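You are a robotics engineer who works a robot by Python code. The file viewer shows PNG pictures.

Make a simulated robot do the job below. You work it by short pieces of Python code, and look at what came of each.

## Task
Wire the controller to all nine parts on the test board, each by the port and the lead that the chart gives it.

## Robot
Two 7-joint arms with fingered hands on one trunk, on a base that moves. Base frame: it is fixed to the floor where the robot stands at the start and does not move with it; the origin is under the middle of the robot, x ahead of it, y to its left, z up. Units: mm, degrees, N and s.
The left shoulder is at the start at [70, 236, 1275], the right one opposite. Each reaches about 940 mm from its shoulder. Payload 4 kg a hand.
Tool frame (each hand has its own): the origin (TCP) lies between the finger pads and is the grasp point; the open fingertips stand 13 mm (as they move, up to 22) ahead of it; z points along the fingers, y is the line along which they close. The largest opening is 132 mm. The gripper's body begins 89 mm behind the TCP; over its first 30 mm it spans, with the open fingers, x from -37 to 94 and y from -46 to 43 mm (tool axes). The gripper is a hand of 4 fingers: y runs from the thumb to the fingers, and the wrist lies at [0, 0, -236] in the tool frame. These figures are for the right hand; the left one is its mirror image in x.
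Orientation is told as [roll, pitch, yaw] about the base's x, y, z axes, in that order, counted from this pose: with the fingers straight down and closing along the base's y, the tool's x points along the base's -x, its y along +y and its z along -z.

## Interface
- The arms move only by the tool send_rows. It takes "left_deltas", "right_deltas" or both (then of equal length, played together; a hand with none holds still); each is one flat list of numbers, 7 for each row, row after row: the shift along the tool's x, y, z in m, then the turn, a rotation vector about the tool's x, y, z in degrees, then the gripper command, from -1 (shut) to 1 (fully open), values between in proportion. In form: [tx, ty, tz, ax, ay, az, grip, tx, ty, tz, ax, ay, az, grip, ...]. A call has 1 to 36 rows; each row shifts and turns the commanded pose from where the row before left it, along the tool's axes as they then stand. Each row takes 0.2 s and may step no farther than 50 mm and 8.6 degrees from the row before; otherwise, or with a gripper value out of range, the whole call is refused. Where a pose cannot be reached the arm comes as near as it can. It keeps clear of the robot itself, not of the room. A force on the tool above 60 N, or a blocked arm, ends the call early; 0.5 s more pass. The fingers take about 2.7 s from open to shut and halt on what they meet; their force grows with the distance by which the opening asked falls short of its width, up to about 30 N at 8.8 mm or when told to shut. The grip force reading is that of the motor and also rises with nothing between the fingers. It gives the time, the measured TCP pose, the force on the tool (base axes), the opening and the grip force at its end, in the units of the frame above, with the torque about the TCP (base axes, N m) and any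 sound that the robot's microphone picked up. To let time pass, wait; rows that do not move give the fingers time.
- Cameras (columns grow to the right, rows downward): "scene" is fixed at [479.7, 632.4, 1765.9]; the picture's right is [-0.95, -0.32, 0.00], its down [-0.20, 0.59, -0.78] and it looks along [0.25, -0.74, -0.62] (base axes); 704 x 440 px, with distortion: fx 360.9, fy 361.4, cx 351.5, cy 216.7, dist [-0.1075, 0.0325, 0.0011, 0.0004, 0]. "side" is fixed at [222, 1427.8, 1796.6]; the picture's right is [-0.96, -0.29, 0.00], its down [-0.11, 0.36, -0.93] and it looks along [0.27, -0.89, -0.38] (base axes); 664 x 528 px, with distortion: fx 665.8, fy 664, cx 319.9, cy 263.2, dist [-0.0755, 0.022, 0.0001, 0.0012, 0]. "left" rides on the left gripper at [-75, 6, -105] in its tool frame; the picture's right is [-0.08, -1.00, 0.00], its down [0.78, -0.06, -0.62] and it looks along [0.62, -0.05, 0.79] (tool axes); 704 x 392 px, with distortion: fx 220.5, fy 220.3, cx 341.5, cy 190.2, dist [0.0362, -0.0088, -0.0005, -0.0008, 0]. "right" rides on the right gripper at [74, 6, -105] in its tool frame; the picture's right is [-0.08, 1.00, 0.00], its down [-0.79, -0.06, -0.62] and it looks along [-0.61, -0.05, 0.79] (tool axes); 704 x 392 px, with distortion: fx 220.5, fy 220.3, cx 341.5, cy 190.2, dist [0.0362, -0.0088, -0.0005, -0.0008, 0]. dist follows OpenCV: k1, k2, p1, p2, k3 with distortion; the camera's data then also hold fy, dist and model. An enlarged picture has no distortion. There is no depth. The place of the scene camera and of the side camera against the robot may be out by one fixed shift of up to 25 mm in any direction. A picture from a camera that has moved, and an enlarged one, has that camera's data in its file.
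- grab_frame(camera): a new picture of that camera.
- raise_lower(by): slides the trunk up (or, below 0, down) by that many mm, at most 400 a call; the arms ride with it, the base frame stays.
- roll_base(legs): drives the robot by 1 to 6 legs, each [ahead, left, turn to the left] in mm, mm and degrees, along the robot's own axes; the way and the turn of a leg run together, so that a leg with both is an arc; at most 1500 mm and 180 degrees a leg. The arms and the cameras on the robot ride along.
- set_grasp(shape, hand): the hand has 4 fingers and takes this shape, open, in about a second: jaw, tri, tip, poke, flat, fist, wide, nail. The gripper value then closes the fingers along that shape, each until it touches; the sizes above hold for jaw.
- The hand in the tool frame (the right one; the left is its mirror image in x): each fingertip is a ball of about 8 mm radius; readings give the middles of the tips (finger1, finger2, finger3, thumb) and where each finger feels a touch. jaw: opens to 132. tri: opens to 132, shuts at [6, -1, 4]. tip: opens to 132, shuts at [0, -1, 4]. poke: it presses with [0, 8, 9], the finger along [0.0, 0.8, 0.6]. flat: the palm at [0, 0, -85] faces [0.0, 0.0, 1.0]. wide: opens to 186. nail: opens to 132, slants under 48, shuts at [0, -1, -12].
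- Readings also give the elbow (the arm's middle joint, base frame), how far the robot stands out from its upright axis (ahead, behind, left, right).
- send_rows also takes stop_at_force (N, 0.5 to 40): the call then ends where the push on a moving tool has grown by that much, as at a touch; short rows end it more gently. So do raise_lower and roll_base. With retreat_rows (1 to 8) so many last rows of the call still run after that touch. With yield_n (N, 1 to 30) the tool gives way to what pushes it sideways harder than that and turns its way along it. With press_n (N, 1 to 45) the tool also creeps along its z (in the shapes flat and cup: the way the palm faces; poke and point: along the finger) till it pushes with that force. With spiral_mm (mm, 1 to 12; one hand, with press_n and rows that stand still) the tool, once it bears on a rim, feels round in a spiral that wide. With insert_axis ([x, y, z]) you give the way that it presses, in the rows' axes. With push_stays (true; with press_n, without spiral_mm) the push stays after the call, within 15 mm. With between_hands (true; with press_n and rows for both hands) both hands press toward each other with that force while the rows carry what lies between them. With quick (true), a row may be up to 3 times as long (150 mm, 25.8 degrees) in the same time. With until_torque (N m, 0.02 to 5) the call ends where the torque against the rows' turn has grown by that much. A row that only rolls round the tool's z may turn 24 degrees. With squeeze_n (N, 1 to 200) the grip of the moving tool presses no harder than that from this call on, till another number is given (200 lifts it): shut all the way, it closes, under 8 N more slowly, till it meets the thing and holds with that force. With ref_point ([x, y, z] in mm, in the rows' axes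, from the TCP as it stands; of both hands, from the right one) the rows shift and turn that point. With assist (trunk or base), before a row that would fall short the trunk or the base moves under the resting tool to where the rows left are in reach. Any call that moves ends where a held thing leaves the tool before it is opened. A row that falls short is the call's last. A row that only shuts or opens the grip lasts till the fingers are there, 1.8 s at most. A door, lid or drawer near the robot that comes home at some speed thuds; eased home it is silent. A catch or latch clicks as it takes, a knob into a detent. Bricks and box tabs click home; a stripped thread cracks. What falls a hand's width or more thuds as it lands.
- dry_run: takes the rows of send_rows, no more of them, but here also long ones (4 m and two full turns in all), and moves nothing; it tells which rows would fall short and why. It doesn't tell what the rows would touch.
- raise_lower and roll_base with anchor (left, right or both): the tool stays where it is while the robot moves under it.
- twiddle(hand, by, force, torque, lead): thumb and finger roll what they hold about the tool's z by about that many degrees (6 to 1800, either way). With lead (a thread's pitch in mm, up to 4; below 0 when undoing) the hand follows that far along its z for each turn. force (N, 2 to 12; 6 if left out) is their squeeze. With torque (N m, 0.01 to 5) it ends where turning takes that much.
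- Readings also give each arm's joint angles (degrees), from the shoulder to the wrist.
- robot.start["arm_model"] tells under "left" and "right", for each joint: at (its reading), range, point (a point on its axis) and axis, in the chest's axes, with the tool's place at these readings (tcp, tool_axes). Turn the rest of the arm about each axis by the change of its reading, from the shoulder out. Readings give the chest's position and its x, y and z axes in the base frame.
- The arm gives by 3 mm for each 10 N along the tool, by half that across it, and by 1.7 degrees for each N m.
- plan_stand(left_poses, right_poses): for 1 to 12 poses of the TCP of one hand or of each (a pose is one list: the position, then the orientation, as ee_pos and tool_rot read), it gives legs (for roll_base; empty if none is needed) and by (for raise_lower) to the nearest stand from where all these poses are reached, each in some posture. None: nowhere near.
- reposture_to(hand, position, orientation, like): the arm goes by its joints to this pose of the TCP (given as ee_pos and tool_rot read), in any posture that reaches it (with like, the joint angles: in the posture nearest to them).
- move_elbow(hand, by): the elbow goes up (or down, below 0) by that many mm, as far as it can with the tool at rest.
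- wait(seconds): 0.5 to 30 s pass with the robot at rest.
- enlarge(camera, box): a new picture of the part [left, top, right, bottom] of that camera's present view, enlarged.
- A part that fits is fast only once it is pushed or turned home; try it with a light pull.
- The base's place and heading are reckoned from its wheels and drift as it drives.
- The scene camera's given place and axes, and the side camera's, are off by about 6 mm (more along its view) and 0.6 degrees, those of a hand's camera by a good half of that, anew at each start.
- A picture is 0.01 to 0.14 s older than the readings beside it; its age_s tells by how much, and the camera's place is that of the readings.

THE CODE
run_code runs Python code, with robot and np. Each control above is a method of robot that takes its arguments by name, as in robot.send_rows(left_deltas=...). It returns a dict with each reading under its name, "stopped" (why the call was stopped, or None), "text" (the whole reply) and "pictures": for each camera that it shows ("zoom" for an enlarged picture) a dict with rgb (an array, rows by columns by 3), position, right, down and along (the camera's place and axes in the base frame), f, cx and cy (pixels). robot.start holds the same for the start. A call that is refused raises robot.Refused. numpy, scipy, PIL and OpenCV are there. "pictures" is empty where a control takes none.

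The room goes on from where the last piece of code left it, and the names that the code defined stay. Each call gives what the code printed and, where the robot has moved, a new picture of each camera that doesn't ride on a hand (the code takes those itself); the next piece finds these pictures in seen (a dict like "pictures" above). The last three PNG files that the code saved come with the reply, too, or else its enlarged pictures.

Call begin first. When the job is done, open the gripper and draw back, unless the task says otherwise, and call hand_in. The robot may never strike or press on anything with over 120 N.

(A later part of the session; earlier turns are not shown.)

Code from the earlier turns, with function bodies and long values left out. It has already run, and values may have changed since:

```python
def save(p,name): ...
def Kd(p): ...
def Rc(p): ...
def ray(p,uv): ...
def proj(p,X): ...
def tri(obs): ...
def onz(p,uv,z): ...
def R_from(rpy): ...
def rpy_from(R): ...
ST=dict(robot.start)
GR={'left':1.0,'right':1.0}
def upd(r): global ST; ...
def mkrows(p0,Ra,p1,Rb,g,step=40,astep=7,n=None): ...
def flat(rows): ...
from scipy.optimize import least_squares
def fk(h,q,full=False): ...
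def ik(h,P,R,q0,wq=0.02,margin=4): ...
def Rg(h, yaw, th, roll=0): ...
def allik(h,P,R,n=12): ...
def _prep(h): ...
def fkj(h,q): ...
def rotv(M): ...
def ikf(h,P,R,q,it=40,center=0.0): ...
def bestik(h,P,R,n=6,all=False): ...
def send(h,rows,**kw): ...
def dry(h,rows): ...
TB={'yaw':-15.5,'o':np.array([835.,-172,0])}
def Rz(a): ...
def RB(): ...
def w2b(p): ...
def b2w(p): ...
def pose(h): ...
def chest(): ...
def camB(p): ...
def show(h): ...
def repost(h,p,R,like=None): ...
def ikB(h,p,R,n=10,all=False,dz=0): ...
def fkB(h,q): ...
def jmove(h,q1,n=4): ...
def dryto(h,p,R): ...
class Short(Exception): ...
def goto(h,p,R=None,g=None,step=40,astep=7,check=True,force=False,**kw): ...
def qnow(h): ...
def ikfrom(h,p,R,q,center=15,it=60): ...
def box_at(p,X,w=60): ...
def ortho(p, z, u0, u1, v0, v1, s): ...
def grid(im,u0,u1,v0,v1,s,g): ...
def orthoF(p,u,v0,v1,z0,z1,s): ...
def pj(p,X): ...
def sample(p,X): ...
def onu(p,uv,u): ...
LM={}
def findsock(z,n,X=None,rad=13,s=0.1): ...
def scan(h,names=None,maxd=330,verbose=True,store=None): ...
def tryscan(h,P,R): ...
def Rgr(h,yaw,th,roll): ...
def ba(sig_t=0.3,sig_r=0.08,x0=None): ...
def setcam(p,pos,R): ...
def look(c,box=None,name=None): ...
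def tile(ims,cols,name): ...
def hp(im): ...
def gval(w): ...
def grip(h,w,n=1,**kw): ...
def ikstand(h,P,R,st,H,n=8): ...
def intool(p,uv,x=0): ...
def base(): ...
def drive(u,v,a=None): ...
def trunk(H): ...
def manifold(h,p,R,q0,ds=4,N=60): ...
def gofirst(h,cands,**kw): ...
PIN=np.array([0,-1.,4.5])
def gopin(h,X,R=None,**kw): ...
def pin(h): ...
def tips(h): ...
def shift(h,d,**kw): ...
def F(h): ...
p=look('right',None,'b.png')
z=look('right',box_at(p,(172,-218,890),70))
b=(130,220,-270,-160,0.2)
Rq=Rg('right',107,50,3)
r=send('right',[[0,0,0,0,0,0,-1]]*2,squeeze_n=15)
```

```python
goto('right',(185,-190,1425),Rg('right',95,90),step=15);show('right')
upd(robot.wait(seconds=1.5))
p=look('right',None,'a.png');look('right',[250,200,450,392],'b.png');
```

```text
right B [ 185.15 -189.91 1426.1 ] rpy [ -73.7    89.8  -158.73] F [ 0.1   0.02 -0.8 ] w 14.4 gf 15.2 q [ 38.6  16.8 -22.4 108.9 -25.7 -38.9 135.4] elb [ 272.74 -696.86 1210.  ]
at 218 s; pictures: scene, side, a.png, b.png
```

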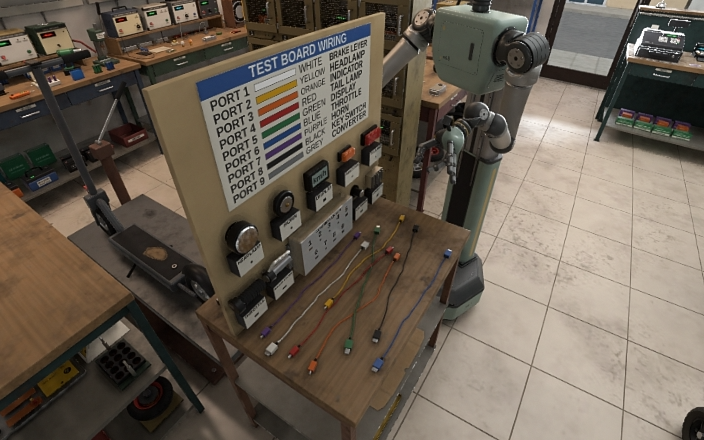

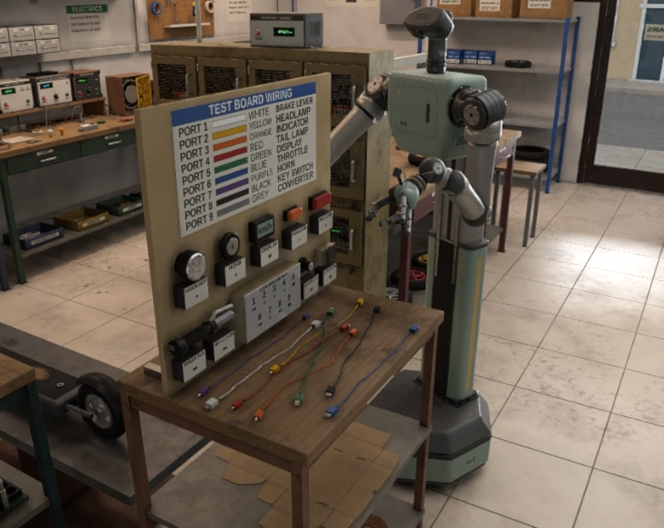

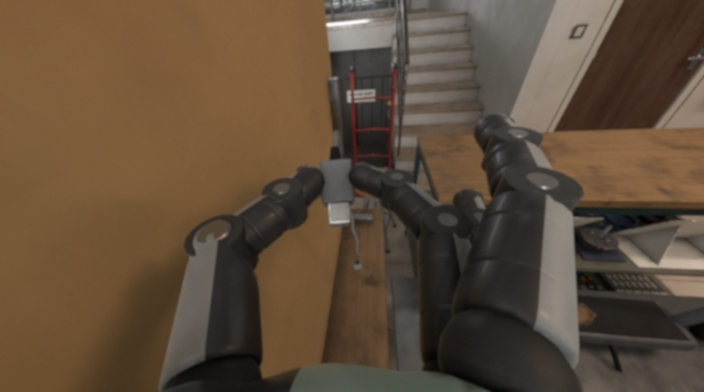

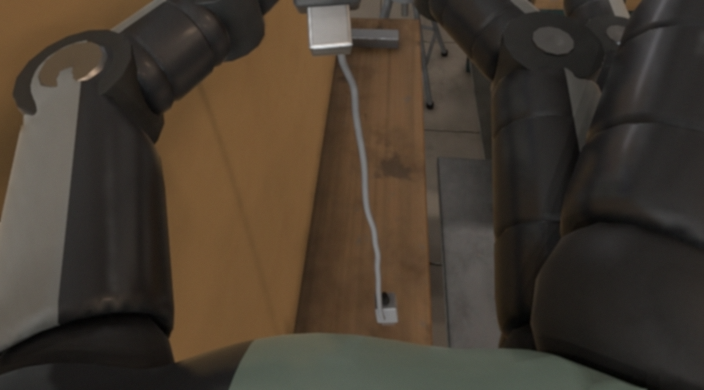

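```python
drive(-150,-1235)
p=look('right',None,'a.png')
s=look('side');uv=pj(s,pose('right')[0]+[0,100,-250]);print(uv)
look('side',[uv[0]-130,uv[1]-110,uv[0]+130,uv[1]+110],'b.png');show('right')
```

```text
base [ -158.17 -1230.9     63.67]
[313.7  192.29]
right B [ 184.46 -591.77 1425.  ] rpy [76.9  89.9  -8.73] F [-0.05 -0.63  0.2 ] w 14.4 gf 14.7 q [ 38.5  16.9 -22.6 108.9 -25.5 -38.7 134.9] elb [  265.08 -1103.85  1211.8 ]
at 225 s; pictures: scene, side, a.png, b.png
```

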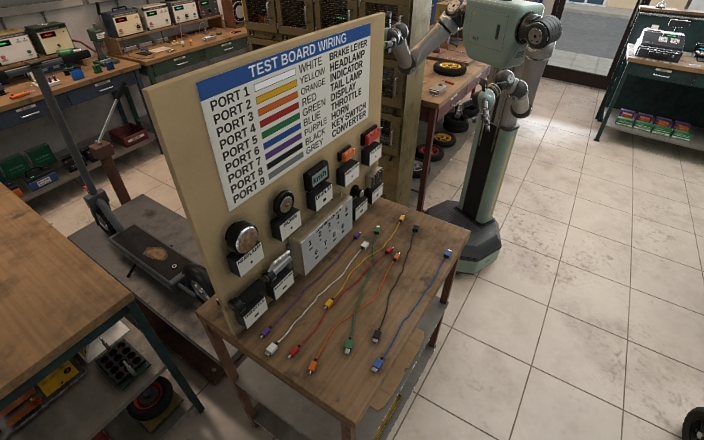

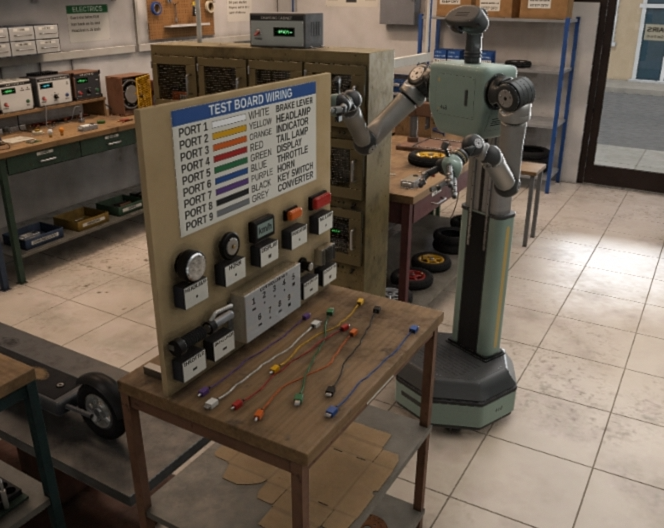

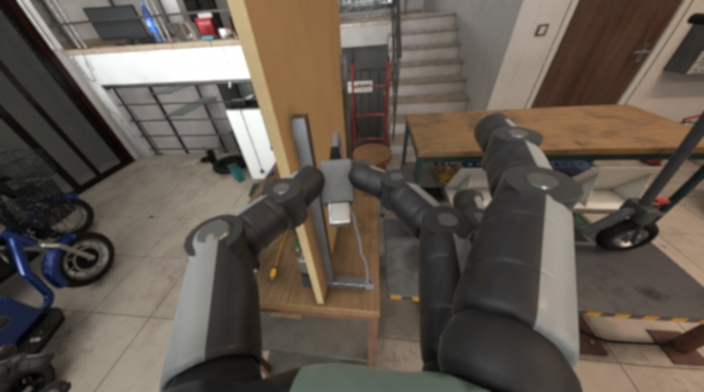

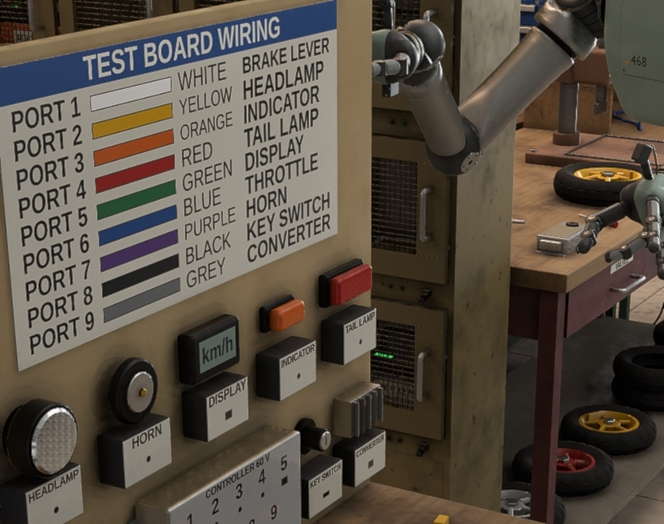

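```python
drive(-158,-1335)
drive(-560,-1335)
p=look('right',None,'a.png')
s=look('side');uv=pj(s,pose('right')[0]+[0,100,-250]);print(uv)
look('side',[uv[0]-130,uv[1]-110,uv[0]+130,uv[1]+110],'b.png');show('right')
```

```text
STOPPED stopped in leg 1: the robot was blocked (the scanner: something stands in an arm's way); the commanded pose is now the measured one
base [ -156.62 -1237.94    63.57]
base [ -557.4  -1334.76    63.87]
[437.18 202.43]
right B [-218.2  -695.97 1424.9 ] rpy [ 67.    89.9  -18.63] F [ 0.1  -0.39 -0.1 ] w 14.5 gf 15.4 q [ 38.5  16.9 -22.6 108.9 -25.5 -38.8 134.9] elb [ -135.54 -1207.96  1211.4 ]
at 236 s; pictures: scene, side, a.png, b.png
```

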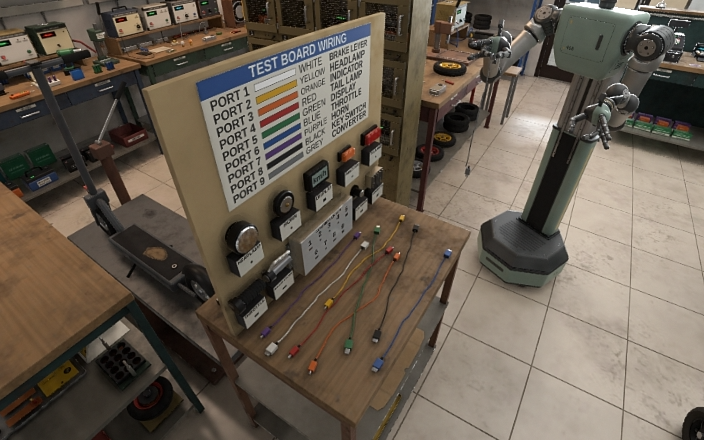

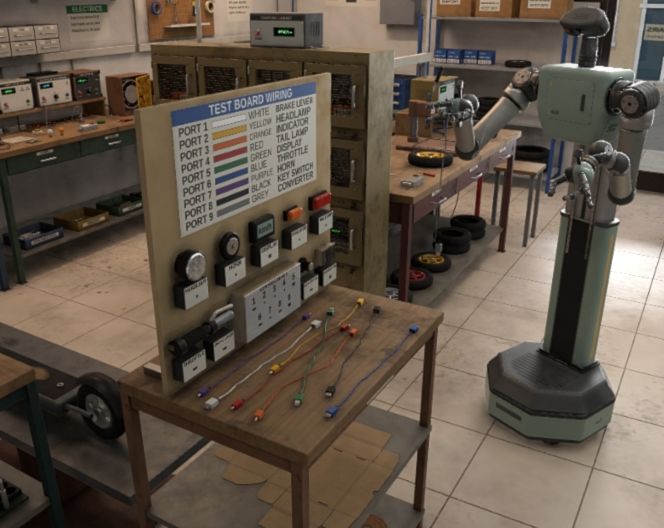

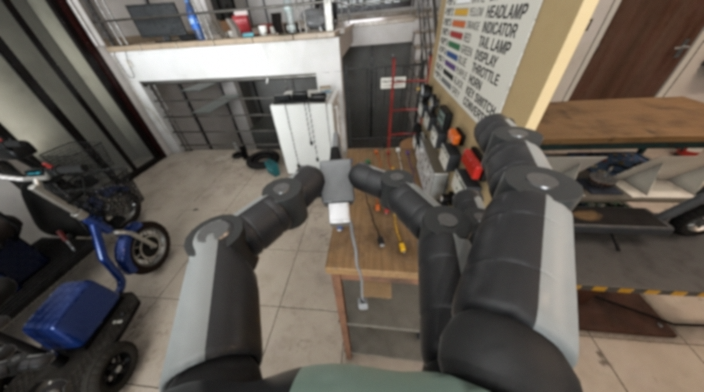

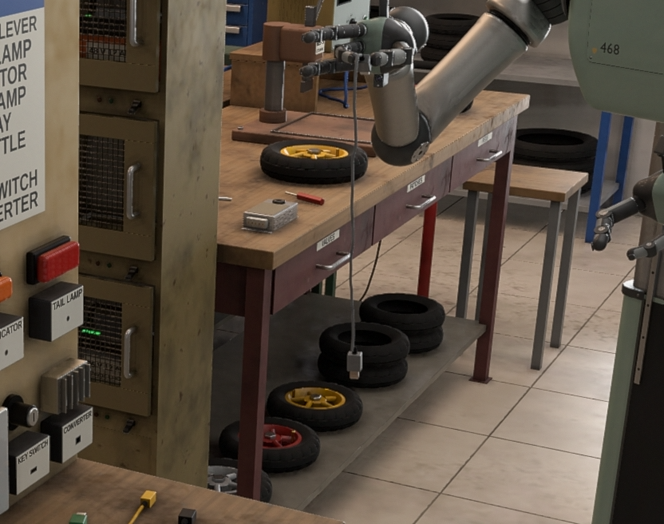

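```python
class Halt(Exception): pass
def drive(u,v,a=None):
    b=base();a=b[2] if a is None else a
    d=Rz(b[2]).T@np.array([u-b[0],v-b[1],0]);legs=[]
    if np.hypot(d[0],d[1])>1: legs.append([float(d[0]),float(d[1]),0])
    if abs(a-b[2])>.2: legs.append([0,0,float(a-b[2])])
    r=upd(robot.roll_base(legs=legs));print('base',base())
    if r['stopped']: raise Halt(r['stopped'])
    return r
drive(-900,-1000)
drive(-900,-1000,0)
print(dryto('right',base()*[1,1,0]+[600,-50,1420],Rg('right',80,85)))
print(dryto('right',base()*[1,1,0]+[560,30,1410],Rg('right',90,80)))
show('right');show('left')
```

```text
base [ -901.55 -1000.67    63.47]
base [ -900.87 -1000.91     0.47]
every row is in reach
every row is in reach
right B [ -176.82 -1013.88  1424.8 ] rpy [ 69.2   89.9  -79.23] F [0.1  0.44 0.3 ] w 14.4 gf 15.1 q [ 38.5  16.9 -22.6 108.9 -25.5 -38.7 134.9] elb [ -596.53 -1319.97  1213.3 ]
left B [-383.18 -722.48 1195.2 ] rpy [  0.6  -61.7    1.07] F [ 0.05 -1.43  0.1 ] w 36.8 gf 0.0 q [-10.9  -6.5  20.4 142.6 -41.7 -64.3 116.6] elb [-871.89 -790.6  1110.6 ]
at 247 s; pictures: scene, side
```

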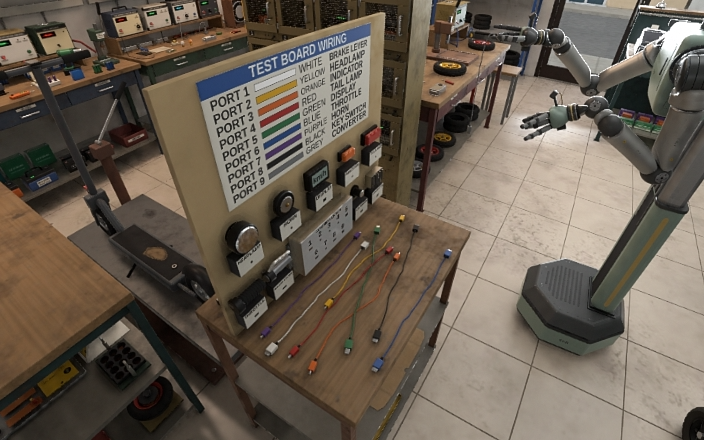

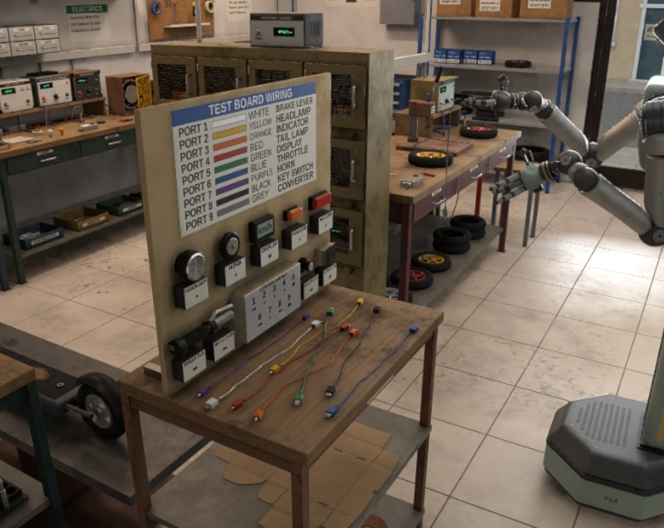

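```python
b=base()*[1,1,0]
gofirst('left',[(b+[560,480,1150],Rg('left',-20,70)),(b+[560,480,1150],Rg('left',0,70))])
goto('right',b+[540,0,1415],Rg('right',90,82),step=15,astep=4)
drive(-800,-500);drive(-800,0)
show('left');show('right')
p=look('left',None,'a.png')
```

```text
OFF by 3.7 0.3 
base [-799.61 -505.41    0.17]
base [-800.14   11.97   -0.03]
left B [-232.29  483.94 1149.  ] rpy [ -0.4  -70.3  -20.43] F [-0.24  0.15 -0.4 ] w 36.8 gf 0.1 q [ -4.7  29.2  42.3  99.1 -68.   -7.2 123.9] elb [-730.1   436.65 1164.8 ]
right B [-257.45    2.31 1413.9 ] rpy [ -0.7   81.9  -91.63] F [ 0.15 -0.17 -0.8 ] w 14.4 gf 15.2 q [ 49.7  31.8 -19.  103.2 -71.4  22.2 150.6] elb [-481.06 -399.87 1282.6 ]
at 264 s; pictures: scene, side, a.png
```

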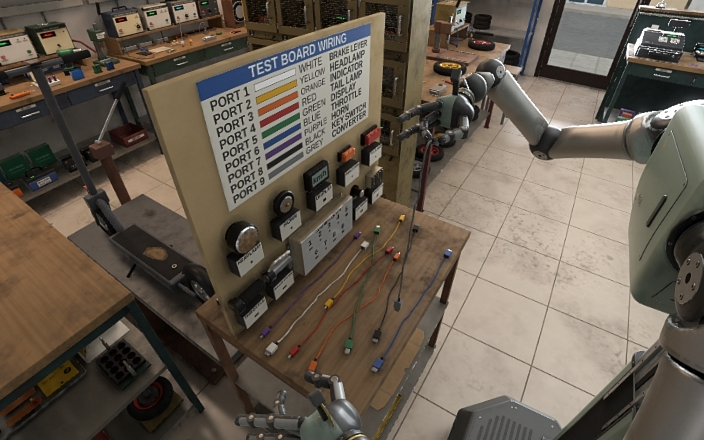

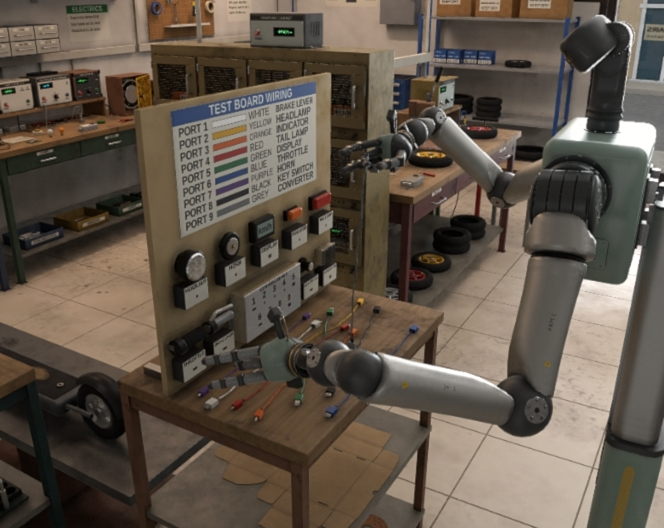

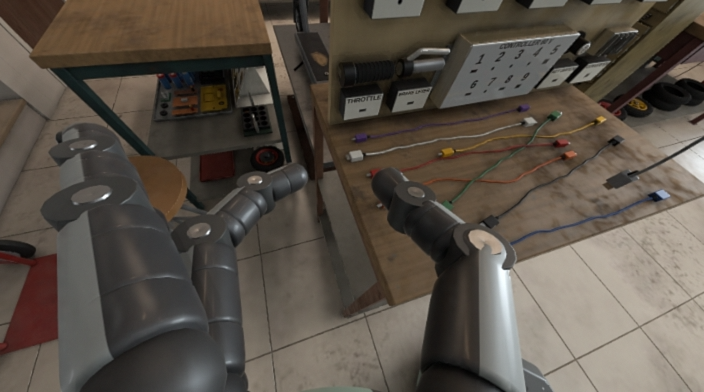

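```python
def apply_corr(x):
    # true = Rz(x[2]) @ seen + (x0,x1)
    yaw=TB['yaw']-x[2];TB['o']=TB['o']-Rz(yaw)@np.array([x[0],x[1],0]);TB['yaw']=yaw
def planar(rays):
    def f(x):
        e=[]
        for o,v,X in rays:
            o2=Rz(x[2])@o+[x[0],x[1],0];e.append(np.cross(X-o2,Rz(x[2])@v))
        return np.concatenate(e)
    s=least_squares(f,[0,0,0],loss='soft_l1',f_scale=1);return s.x,np.abs(s.fun).max()
x,e=planar([(*ray(p,uv),LM[n]) for n,uv in [('throttle',(362,110)),('brake',(409,106)),('p1',(474,71)),('p5',(552,57)),('key',(557,76)),('conv',(591,72))]]);print(x,e)
apply_corr(x);print(base())
def sights(h,names=None,maxd=450,rad=13):
    p=look(h);out=[]
    for n in (names or LM):
        uv=pj(p,LM[n]);d=np.linalg.norm(LM[n]-p['position'])
        if d>maxd or not(15<uv[0]<690 and 10<uv[1]<380): continue
        z=look(h,box_at(p,LM[n],58));b=findsock(z,n,rad=rad)
        if b is None: continue
        v=b[1]-z['position'];out.append((n,z['position'].copy(),v/np.linalg.norm(v),b[1]))
    return p,out
def reloc(hs,maxd=450):
    rays=[]
    for h in hs: rays+=[(o,v,LM[n]) for n,o,v,_ in sights(h,maxd=maxd)[1]]
    x,e=planar(rays);print('reloc',len(rays),x,round(e,2));apply_corr(x);return x
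reloc(['left'],700);print(base())
p=look('left');pr=look('right',None,'b.png')
b=(-400,40,-420,420,0.8)
grid(ortho(p,886,*b),*b,50).save('a.png')
```

```text
[-36.28  12.85   2.16] 9.67810941726708
[-836.31   -5.31    2.13]
reloc 7 [ 0.37 -0.36  0.13] 0.12
[-835.92   -7.52    2.26]
at 270 s; pictures: b.png, a.png
```

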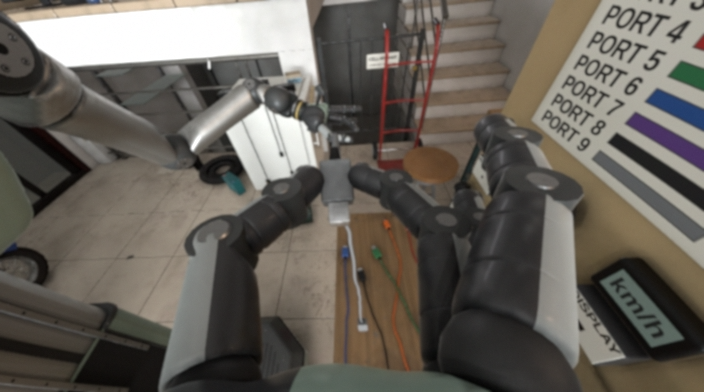

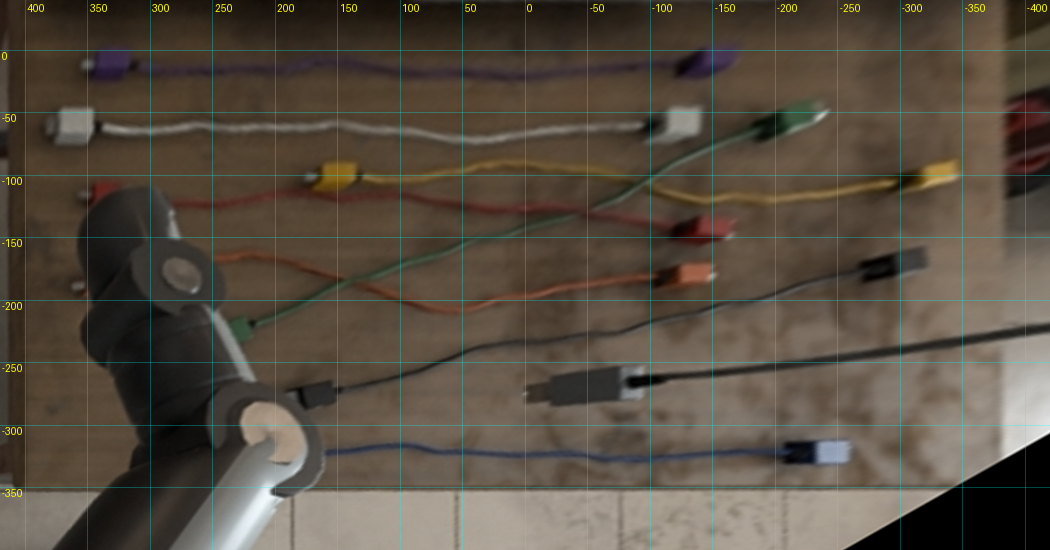

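```python
X,e=tri([(p,(618,180)),(pr,(362,327))]);print(X,e,pin('right'))
off=X-pin('right')
def gopath(h,wps,g=None,step=20,astep=5,run=True,pinpt=True,**kw):
    p0,Ra=pose(h);g=GR[h] if g is None else g;rows=[];drows=[]
    for X,R in wps:
        p1=np.array(X,float)-(R@PIN if pinpt else 0)
        rows+=mkrows(p0,Ra,p1,R,g,step,astep);drows+=mkrows(p0,Ra,p1,R,g,45,8);p0,Ra=p1,R
    if len(drows)>36:
        p0,Ra=pose(h);drows=[]
        for X,R in wps:
            p1=np.array(X,float)-(R@PIN if pinpt else 0);drows+=mkrows(p0,Ra,p1,R,g,90,16);p0,Ra=p1,R
    t=dry(h,drows)['text'].split('\n')[0]
    if not run: return t
    if 'every row' not in t: raise Short(t)
    return send(h,rows,**kw)
R9=Rg('right',90,82)
A0=np.array([-288,115,0])-off*[1,1,0]+[0,0,pin('right')[2]]
print(A0)
print(gopath('right',[(A0,R9)],run=False))
```

```text
[-287.98   25.02  993.63] [3.8, 3.8] [-294.39    8.89 1413.27]
[-294.41   98.86 1413.27]
every row is in reach
at 273 s; pictures: scene, side
```

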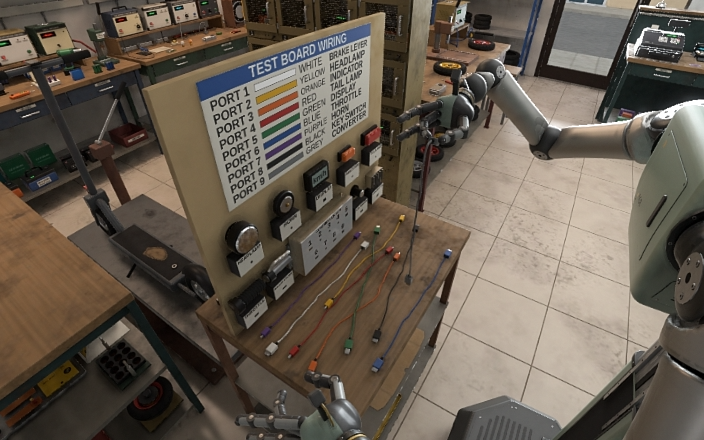

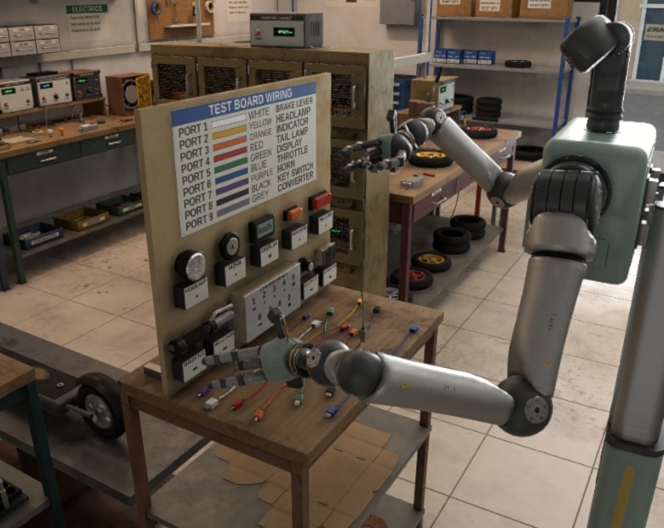

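```python
gopath('right',[((-292,95,1400),R9)],step=10);upd(robot.wait(seconds=2))
p=look('left');pr=look('right')
gopath('right',[((-292,90,1325),Rg('right',90,78))],step=10)
look('left',[480,120,704,300],'a.png')
gopath('right',[((-290,20,1280),Rg('right',90,74)),((-285,-110,1180),Rg('right',90,66))],step=12)
look('left',[440,120,704,300],'b.png');show('right')
```

```text
right B [-283.87 -113.94 1179.6 ] rpy [ -0.4   65.9  -90.24] F [0.23 0.28 0.  ] w 13.3 gf 14.9 q [ 40.8  47.9 -34.7  90.8 -70.8  26.7 122.4] elb [-568.29 -478.85 1289.9 ]
at 291 s; pictures: scene, side, a.png, b.png
```

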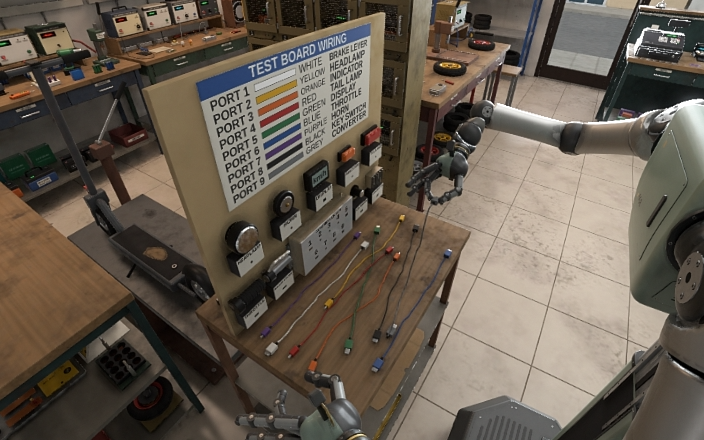

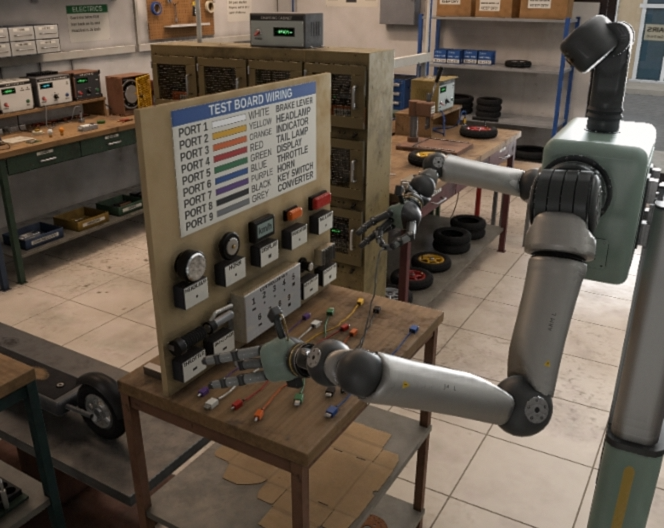

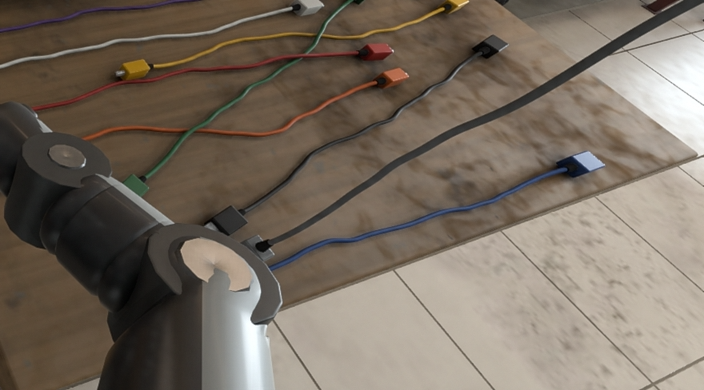

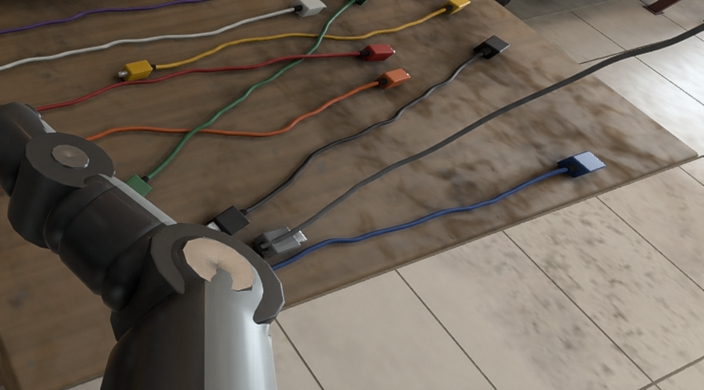

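```python
p=look('left');look('left',box_at(p,(-290,100,895),58),'a.png')
look('right',[260,120,420,240],'b.png');look('right',None,'c.png');print(ST['right_touch'],ST['right_fingertips'])
```

```text
[None, [-0.5, 8.3, 4.9], None, [0.3, -11.3, 4.1]] [[23.1, 76.9, 3.6], [0.0, 12.9, 4.9], [-22.6, 76.2, 3.8], [-0.1, -16.7, 3.0]]
at 291 s; pictures: a.png, b.png, c.png
```

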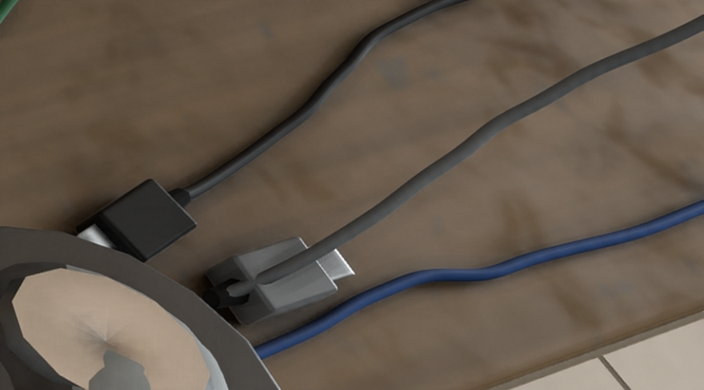

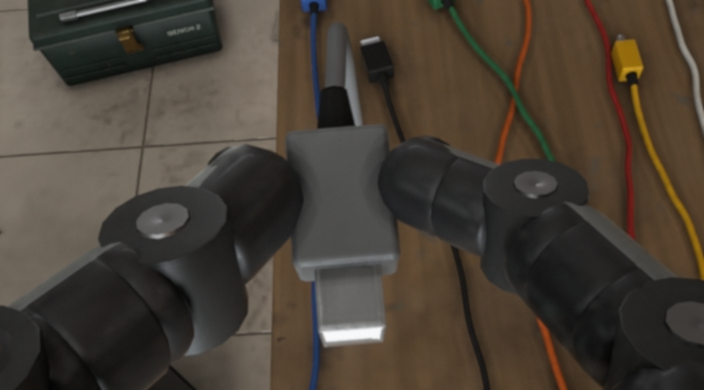

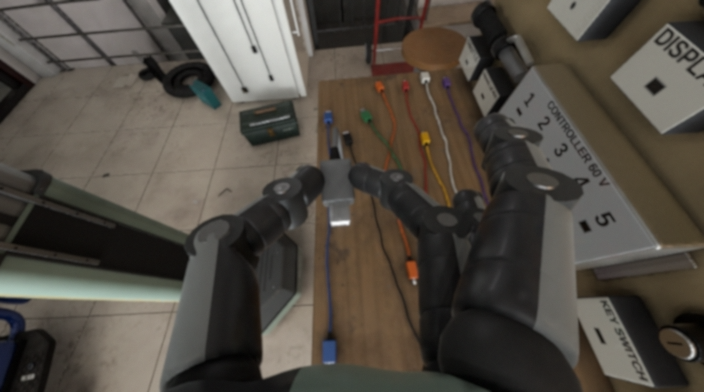

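```python
def ft(h): return (ST[h+'_grip_width'],ST[h+'_finger_force'],ST[h+'_fingertips'])
for w in [20,8,0]:
    grip('left',w,2);print(w,ft('left'));upd(robot.wait(seconds=3));print('  ',ft('left'))
grip('left',36,3);print(ft('left'));upd(robot.wait(seconds=2));print(ft('left'));print('right',ft('right'))
```

```text
20 (19.6, 0.1, [[-23.6, 101.3, -11.0], [-0.2, 18.1, 4.8], [23.4, 101.1, -11.1], [-0.2, -19.1, 2.8]])
   (19.6, 0.1, [[-23.1, 102.4, -11.8], [-0.2, 18.1, 4.8], [22.7, 102.0, -11.9], [-0.2, -19.1, 2.8]])
8 (7.6, 0.0, [[-22.2, 100.7, -10.5], [0.5, 10.8, 5.5], [23.4, 100.7, -11.2], [0.1, -12.6, 2.0]])
   (8.6, 0.0, [[-22.9, 100.9, -9.9], [-0.2, 11.7, 4.7], [22.9, 100.7, -10.4], [0.1, -12.6, 2.0]])
0 (0.0, 29.7, [[-23.1, 95.8, -5.6], [1.1, 5.0, 4.3], [23.2, 95.8, -6.0], [-0.4, -5.6, 1.4]])
   (0.0, 30.7, [[-22.3, 78.6, 4.2], [1.1, 5.0, 4.3], [22.0, 78.3, 4.1], [-0.1, -4.8, 2.5]])
(35.9, 0.1, [[-23.4, 97.0, -6.8], [-0.7, 26.6, 5.0], [23.6, 97.4, -6.0], [-0.5, -26.8, 3.5]])
(35.9, 0.0, [[-23.1, 95.1, -6.7], [-0.7, 26.6, 5.0], [23.1, 94.8, -5.6], [-0.5, -26.8, 3.5]])
right (13.3, 15.0, [[23.1, 76.9, 3.6], [0.0, 12.9, 4.9], [-22.6, 76.2, 3.8], [-0.1, -16.7, 3.0]])
at 308 s; pictures: scene, side
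```

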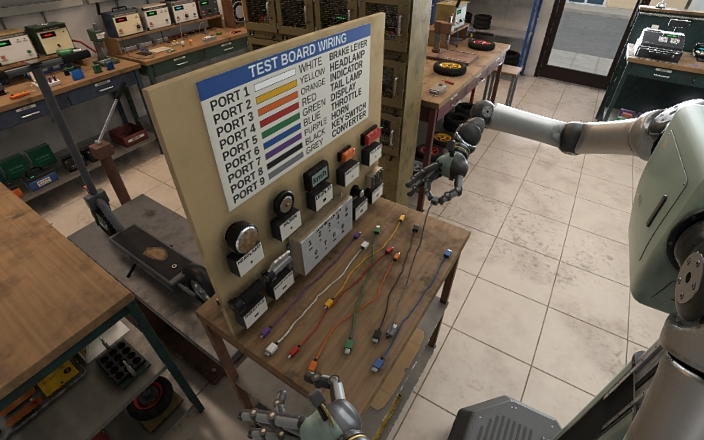

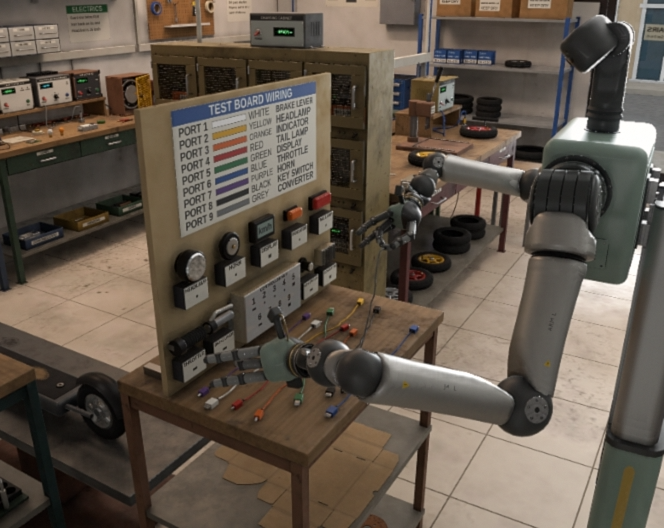

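```python
gopath('right',[((-290,20,1280),Rg('right',90,74)),((-292,110,1350),Rg('right',90,78))],step=15)
upd(robot.wait(seconds=1.5))
p=look('left');z1=look('left',box_at(p,(-290,100,905),70))
gopath('right',[((-292,95,1322),Rg('right',90,78)),((-290,20,1300),Rg('right',90,74)),((-285,-110,1235),Rg('right',90,66))],step=12)
z2=look('left',box_at(p,(-290,100,905),70));show('right')
tile([z1['rgb'],z2['rgb']],2,'a.png')
```

```text
right B [-286.53 -112.32 1236.3 ] rpy [ -0.4   66.4  -90.84] F [ 1.38 -1.16  0.2 ] w 13.4 gf 15.2 q [ 44.5  51.  -34.3  96.8 -69.   28.7 131.2] elb [-563.65 -491.55 1311.2 ]
at 322 s; pictures: scene, side, a.png
```

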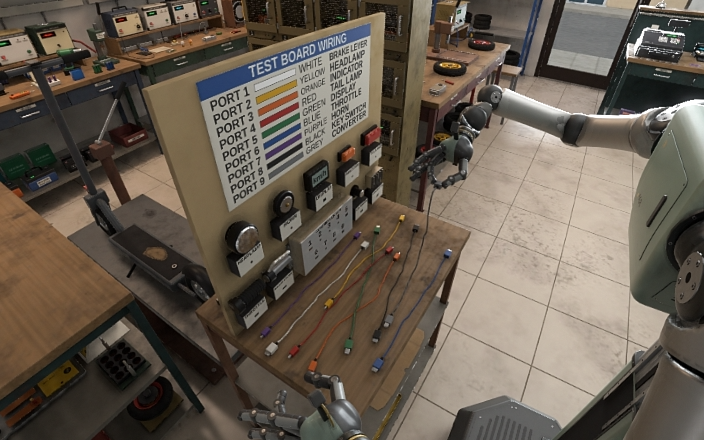

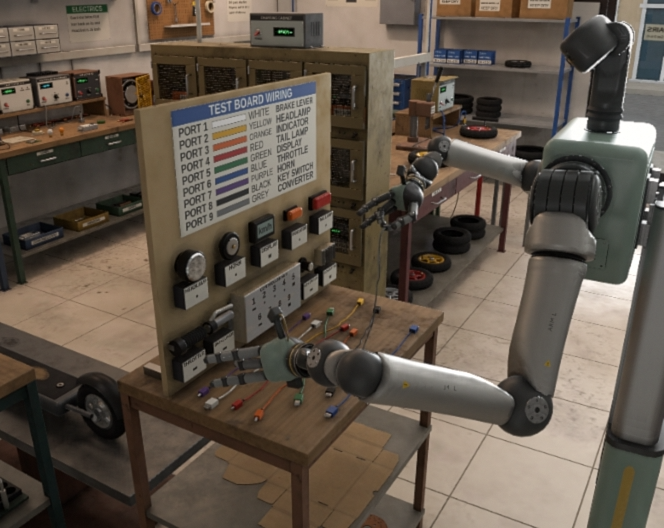

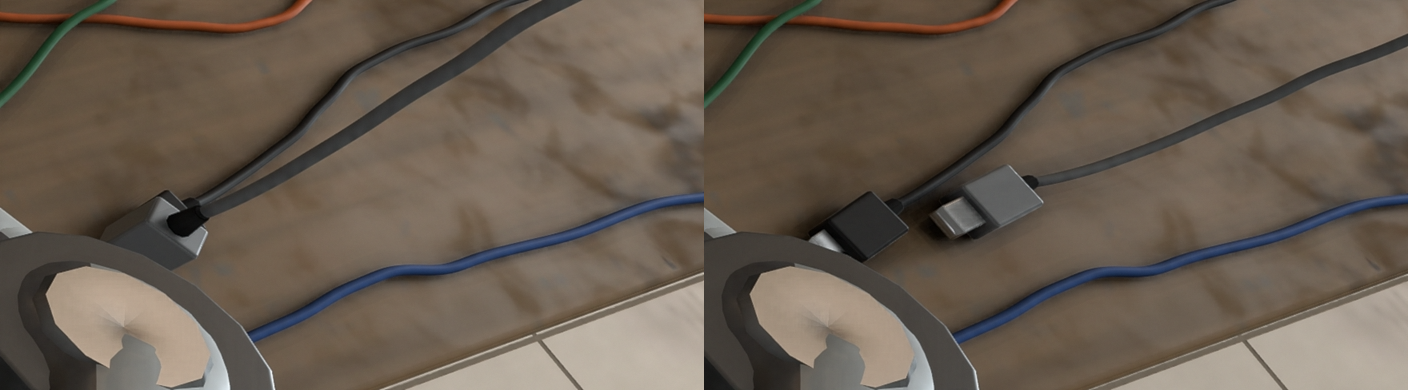

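```python
gopath('right',[((-275,-210,1130),Rg('right',90,60))],step=15)
trunk(1330);show('right');show('left')
gopath('right',[((-262,-305,930),Rg('right',95,50,3))],step=15);show('right')
print(ft('right'))
send('right',[[0,0,0,0,0,0,gval(9)]]*3,squeeze_n=200);print(ft('right'));upd(robot.wait(seconds=3));print(ft('right'))
look('right',None,'a.png');
```

```text
right B [-272.98 -214.51 1004.3 ] rpy [  0.    59.9  -89.94] F [-0.67 -0.2  -0.1 ] w 13.4 gf 14.9 q [ 50.6  56.3 -52.3  78.6 -70.5  36.4 110. ] elb [-566.35 -512.65 1208.5 ]
left B [-287.99  485.36 1024.9 ] rpy [  0.2  -70.2  -18.64] F [-0.06  0.92  0.3 ] w 35.9 gf 0.0 q [ -4.8  29.2  42.4  99.  -68.1  -7.1 123.8] elb [-782.32  417.37 1035.8 ]
right B [-258.77 -310.05  932.2 ] rpy [  4.5   49.9  -81.54] F [ 0.18 -0.26  0.1 ] w 13.4 gf 14.8 q [ 68.4  53.2 -83.2  56.5 -72.1  45.2  88.4] elb [-527.56 -488.84 1244.5 ]
(13.4, 14.8, [[23.1, 76.9, 3.6], [0.3, 13.4, 5.9], [-22.6, 76.2, 3.8], [-0.1, -16.7, 3.0]])
(13.8, 17.1, [[23.1, 76.9, 3.6], [0.3, 13.4, 5.9], [-22.6, 76.2, 3.8], [-0.1, -16.7, 3.0]])
(13.7, 16.6, [[23.1, 76.9, 3.6], [0.3, 13.4, 5.9], [-22.6, 76.2, 3.8], [-0.1, -16.7, 3.0]])
at 332 s; pictures: scene, side, a.png
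```

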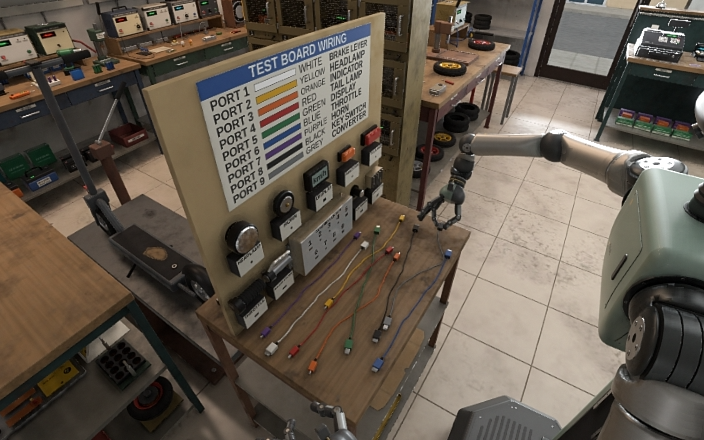

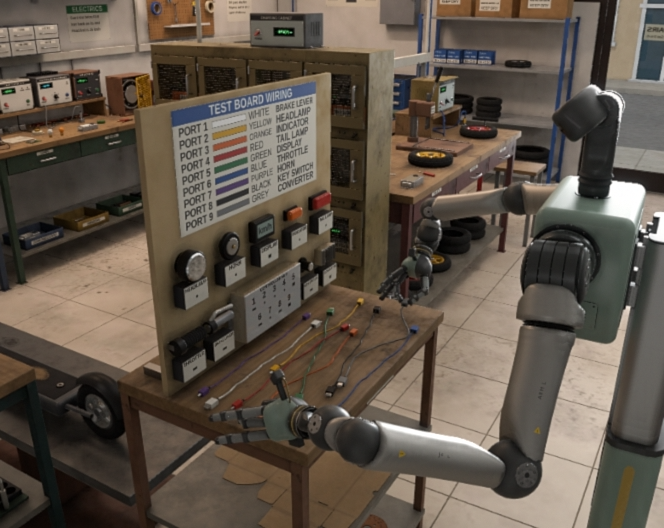

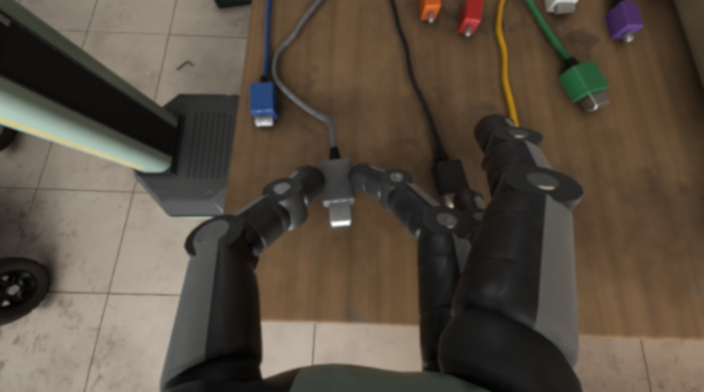

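```python
Rq=Rg('right',100,38,7)
gopin('right',(-278,-310,910),Rq,step=10)
gopin('right',(-278,-310,897),Rq,step=2,stop_at_force=3,check=False);print(pin('right'),tips('right')[:,2],F('right'))
grip('right',34,2);print(ft('right'))
shift('right',[0,0,50],step=12)
look('right',None,'a.png')
gopath('right',[((-280,-300,1050),Rg('right',60,55)),((-250,-280,1080),Rg('right',0,60))],step=30,astep=7)
upd(robot.set_grasp(shape='tip',hand='right'));upd(robot.set_grasp(shape='tip',hand='left'));GR['left']=GR['right']=1
print(ft('right'),ft('left'));show('right');show('left')
```

```text
[-279.55 -309.23  895.95] [920.6  896.86 892.53 895.07] [-0.82 -0.03  0.4 ]
(34.1, 0.0, [[23.3, 102.6, -12.4], [0.0, 25.1, 5.9], [-22.3, 102.4, -12.3], [-0.8, -27.0, 2.9]])
Traceback (most recent call last):
  File "code68", line 8, in <module>
    gopath('right',[((-280,-300,1050),Rg('right',60,55)),((-250,-280,1080),Rg('right',0,60))],step=30,astep=7)
    ~~~~~~^^^^^^^^^^^^^^^^^^^^^^^^^^^^^^^^^^^^^^^^^^^^^^^^^^^^^^^^^^^^^^^^^^^^^^^^^^^^^^^^^^^^^^^^^^^^^^^^^^^^
  File "code62", line 15, in gopath
    if 'every row' not in t: raise Short(t)
                             ^^^^^^^^^^^^^^
Short: right hand would fall short: row 11, 12, 13, 14 (row 11: joint 7 at its end (1 is at the shoulder); short by 6.0 mm and 8.0 degrees; another posture of the arm reaches the last pose; with assist the robot looks for a place from which the rows are in reach)
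at 339 s; pictures: scene, side, a.png
```

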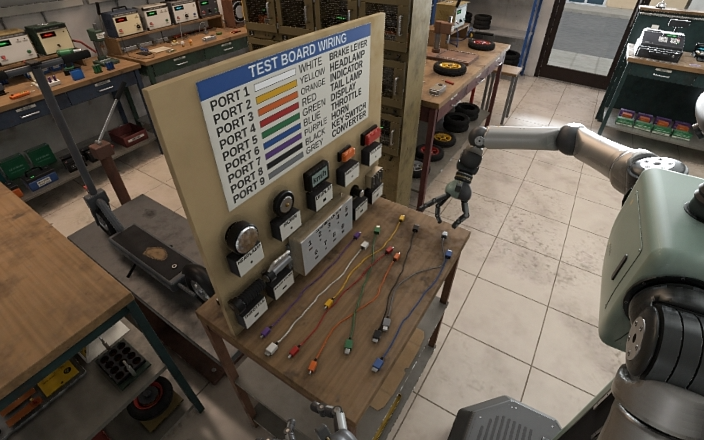

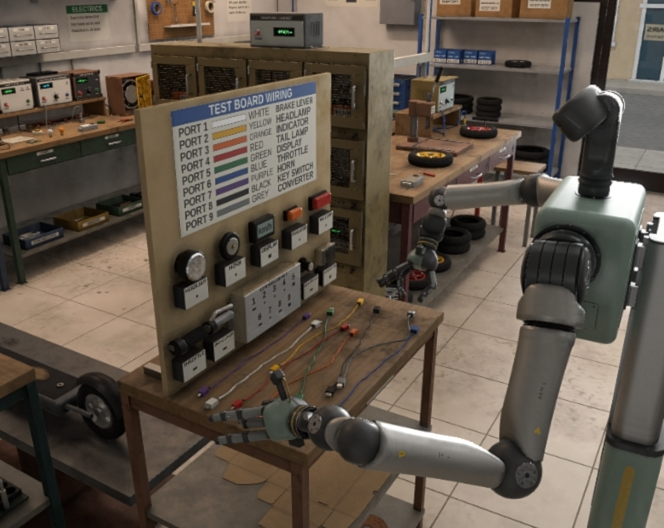

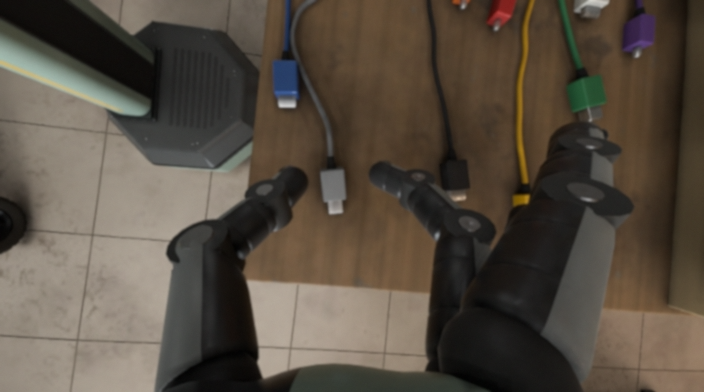

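```python
def elbow(h,by):
    r=upd(robot.move_elbow(hand=h,by=float(by)));print('elbow',h,w2b(ST[h+'_elbow']),qnow(h),r['stopped'] or '');return r
gopath('right',[((-280,-300,1050),Rg('right',60,55))],step=30,astep=7)
elbow('right',-200)
gopath('right',[((-250,-280,1050),Rg('right',0,60))],step=30,astep=7)
gopath('left',[((-260,300,1050),Rg('left',0,60))],step=30,astep=7)
upd(robot.set_grasp(shape='tip',hand='right'));upd(robot.set_grasp(shape='tip',hand='left'));GR['left']=GR['right']=1
drive(-705,0,0)
reloc(['left','right']);print(base())
show('right');show('left')
```

```text
elbow right [-671.07 -505.38 1123.7 ] [ 11.5  50.   12.9 100.9 -83.4   5.6 132. ] 
base [-704.01   -1.24    0.06]
reloc 17 [1.61 2.01 0.01] 0.84
[-702.4     0.59    0.07]
right B [-133.35 -295.86 1050.4 ] rpy [  0.5   59.8  178.37] F [0.04 0.22 0.  ] w 131.9 gf 0.1 q [ -6.8  26.6   6.3 133.2 -31.6 -61.9 141.4] elb [-637.12 -389.76 1020.6 ]
left B [-119.97  285.06 1052.  ] rpy [ -0.2  -60.1   -2.33] F [0.15 0.56 0.1 ] w 131.6 gf 0.1 q [ -1.5  10.3  16.8 130.  -49.5 -60.6 135.2] elb [-610.71  310.69  988.1 ]
at 352 s; pictures: scene, side, 636_zoom.png, 637_zoom.png, 638_zoom.png
```

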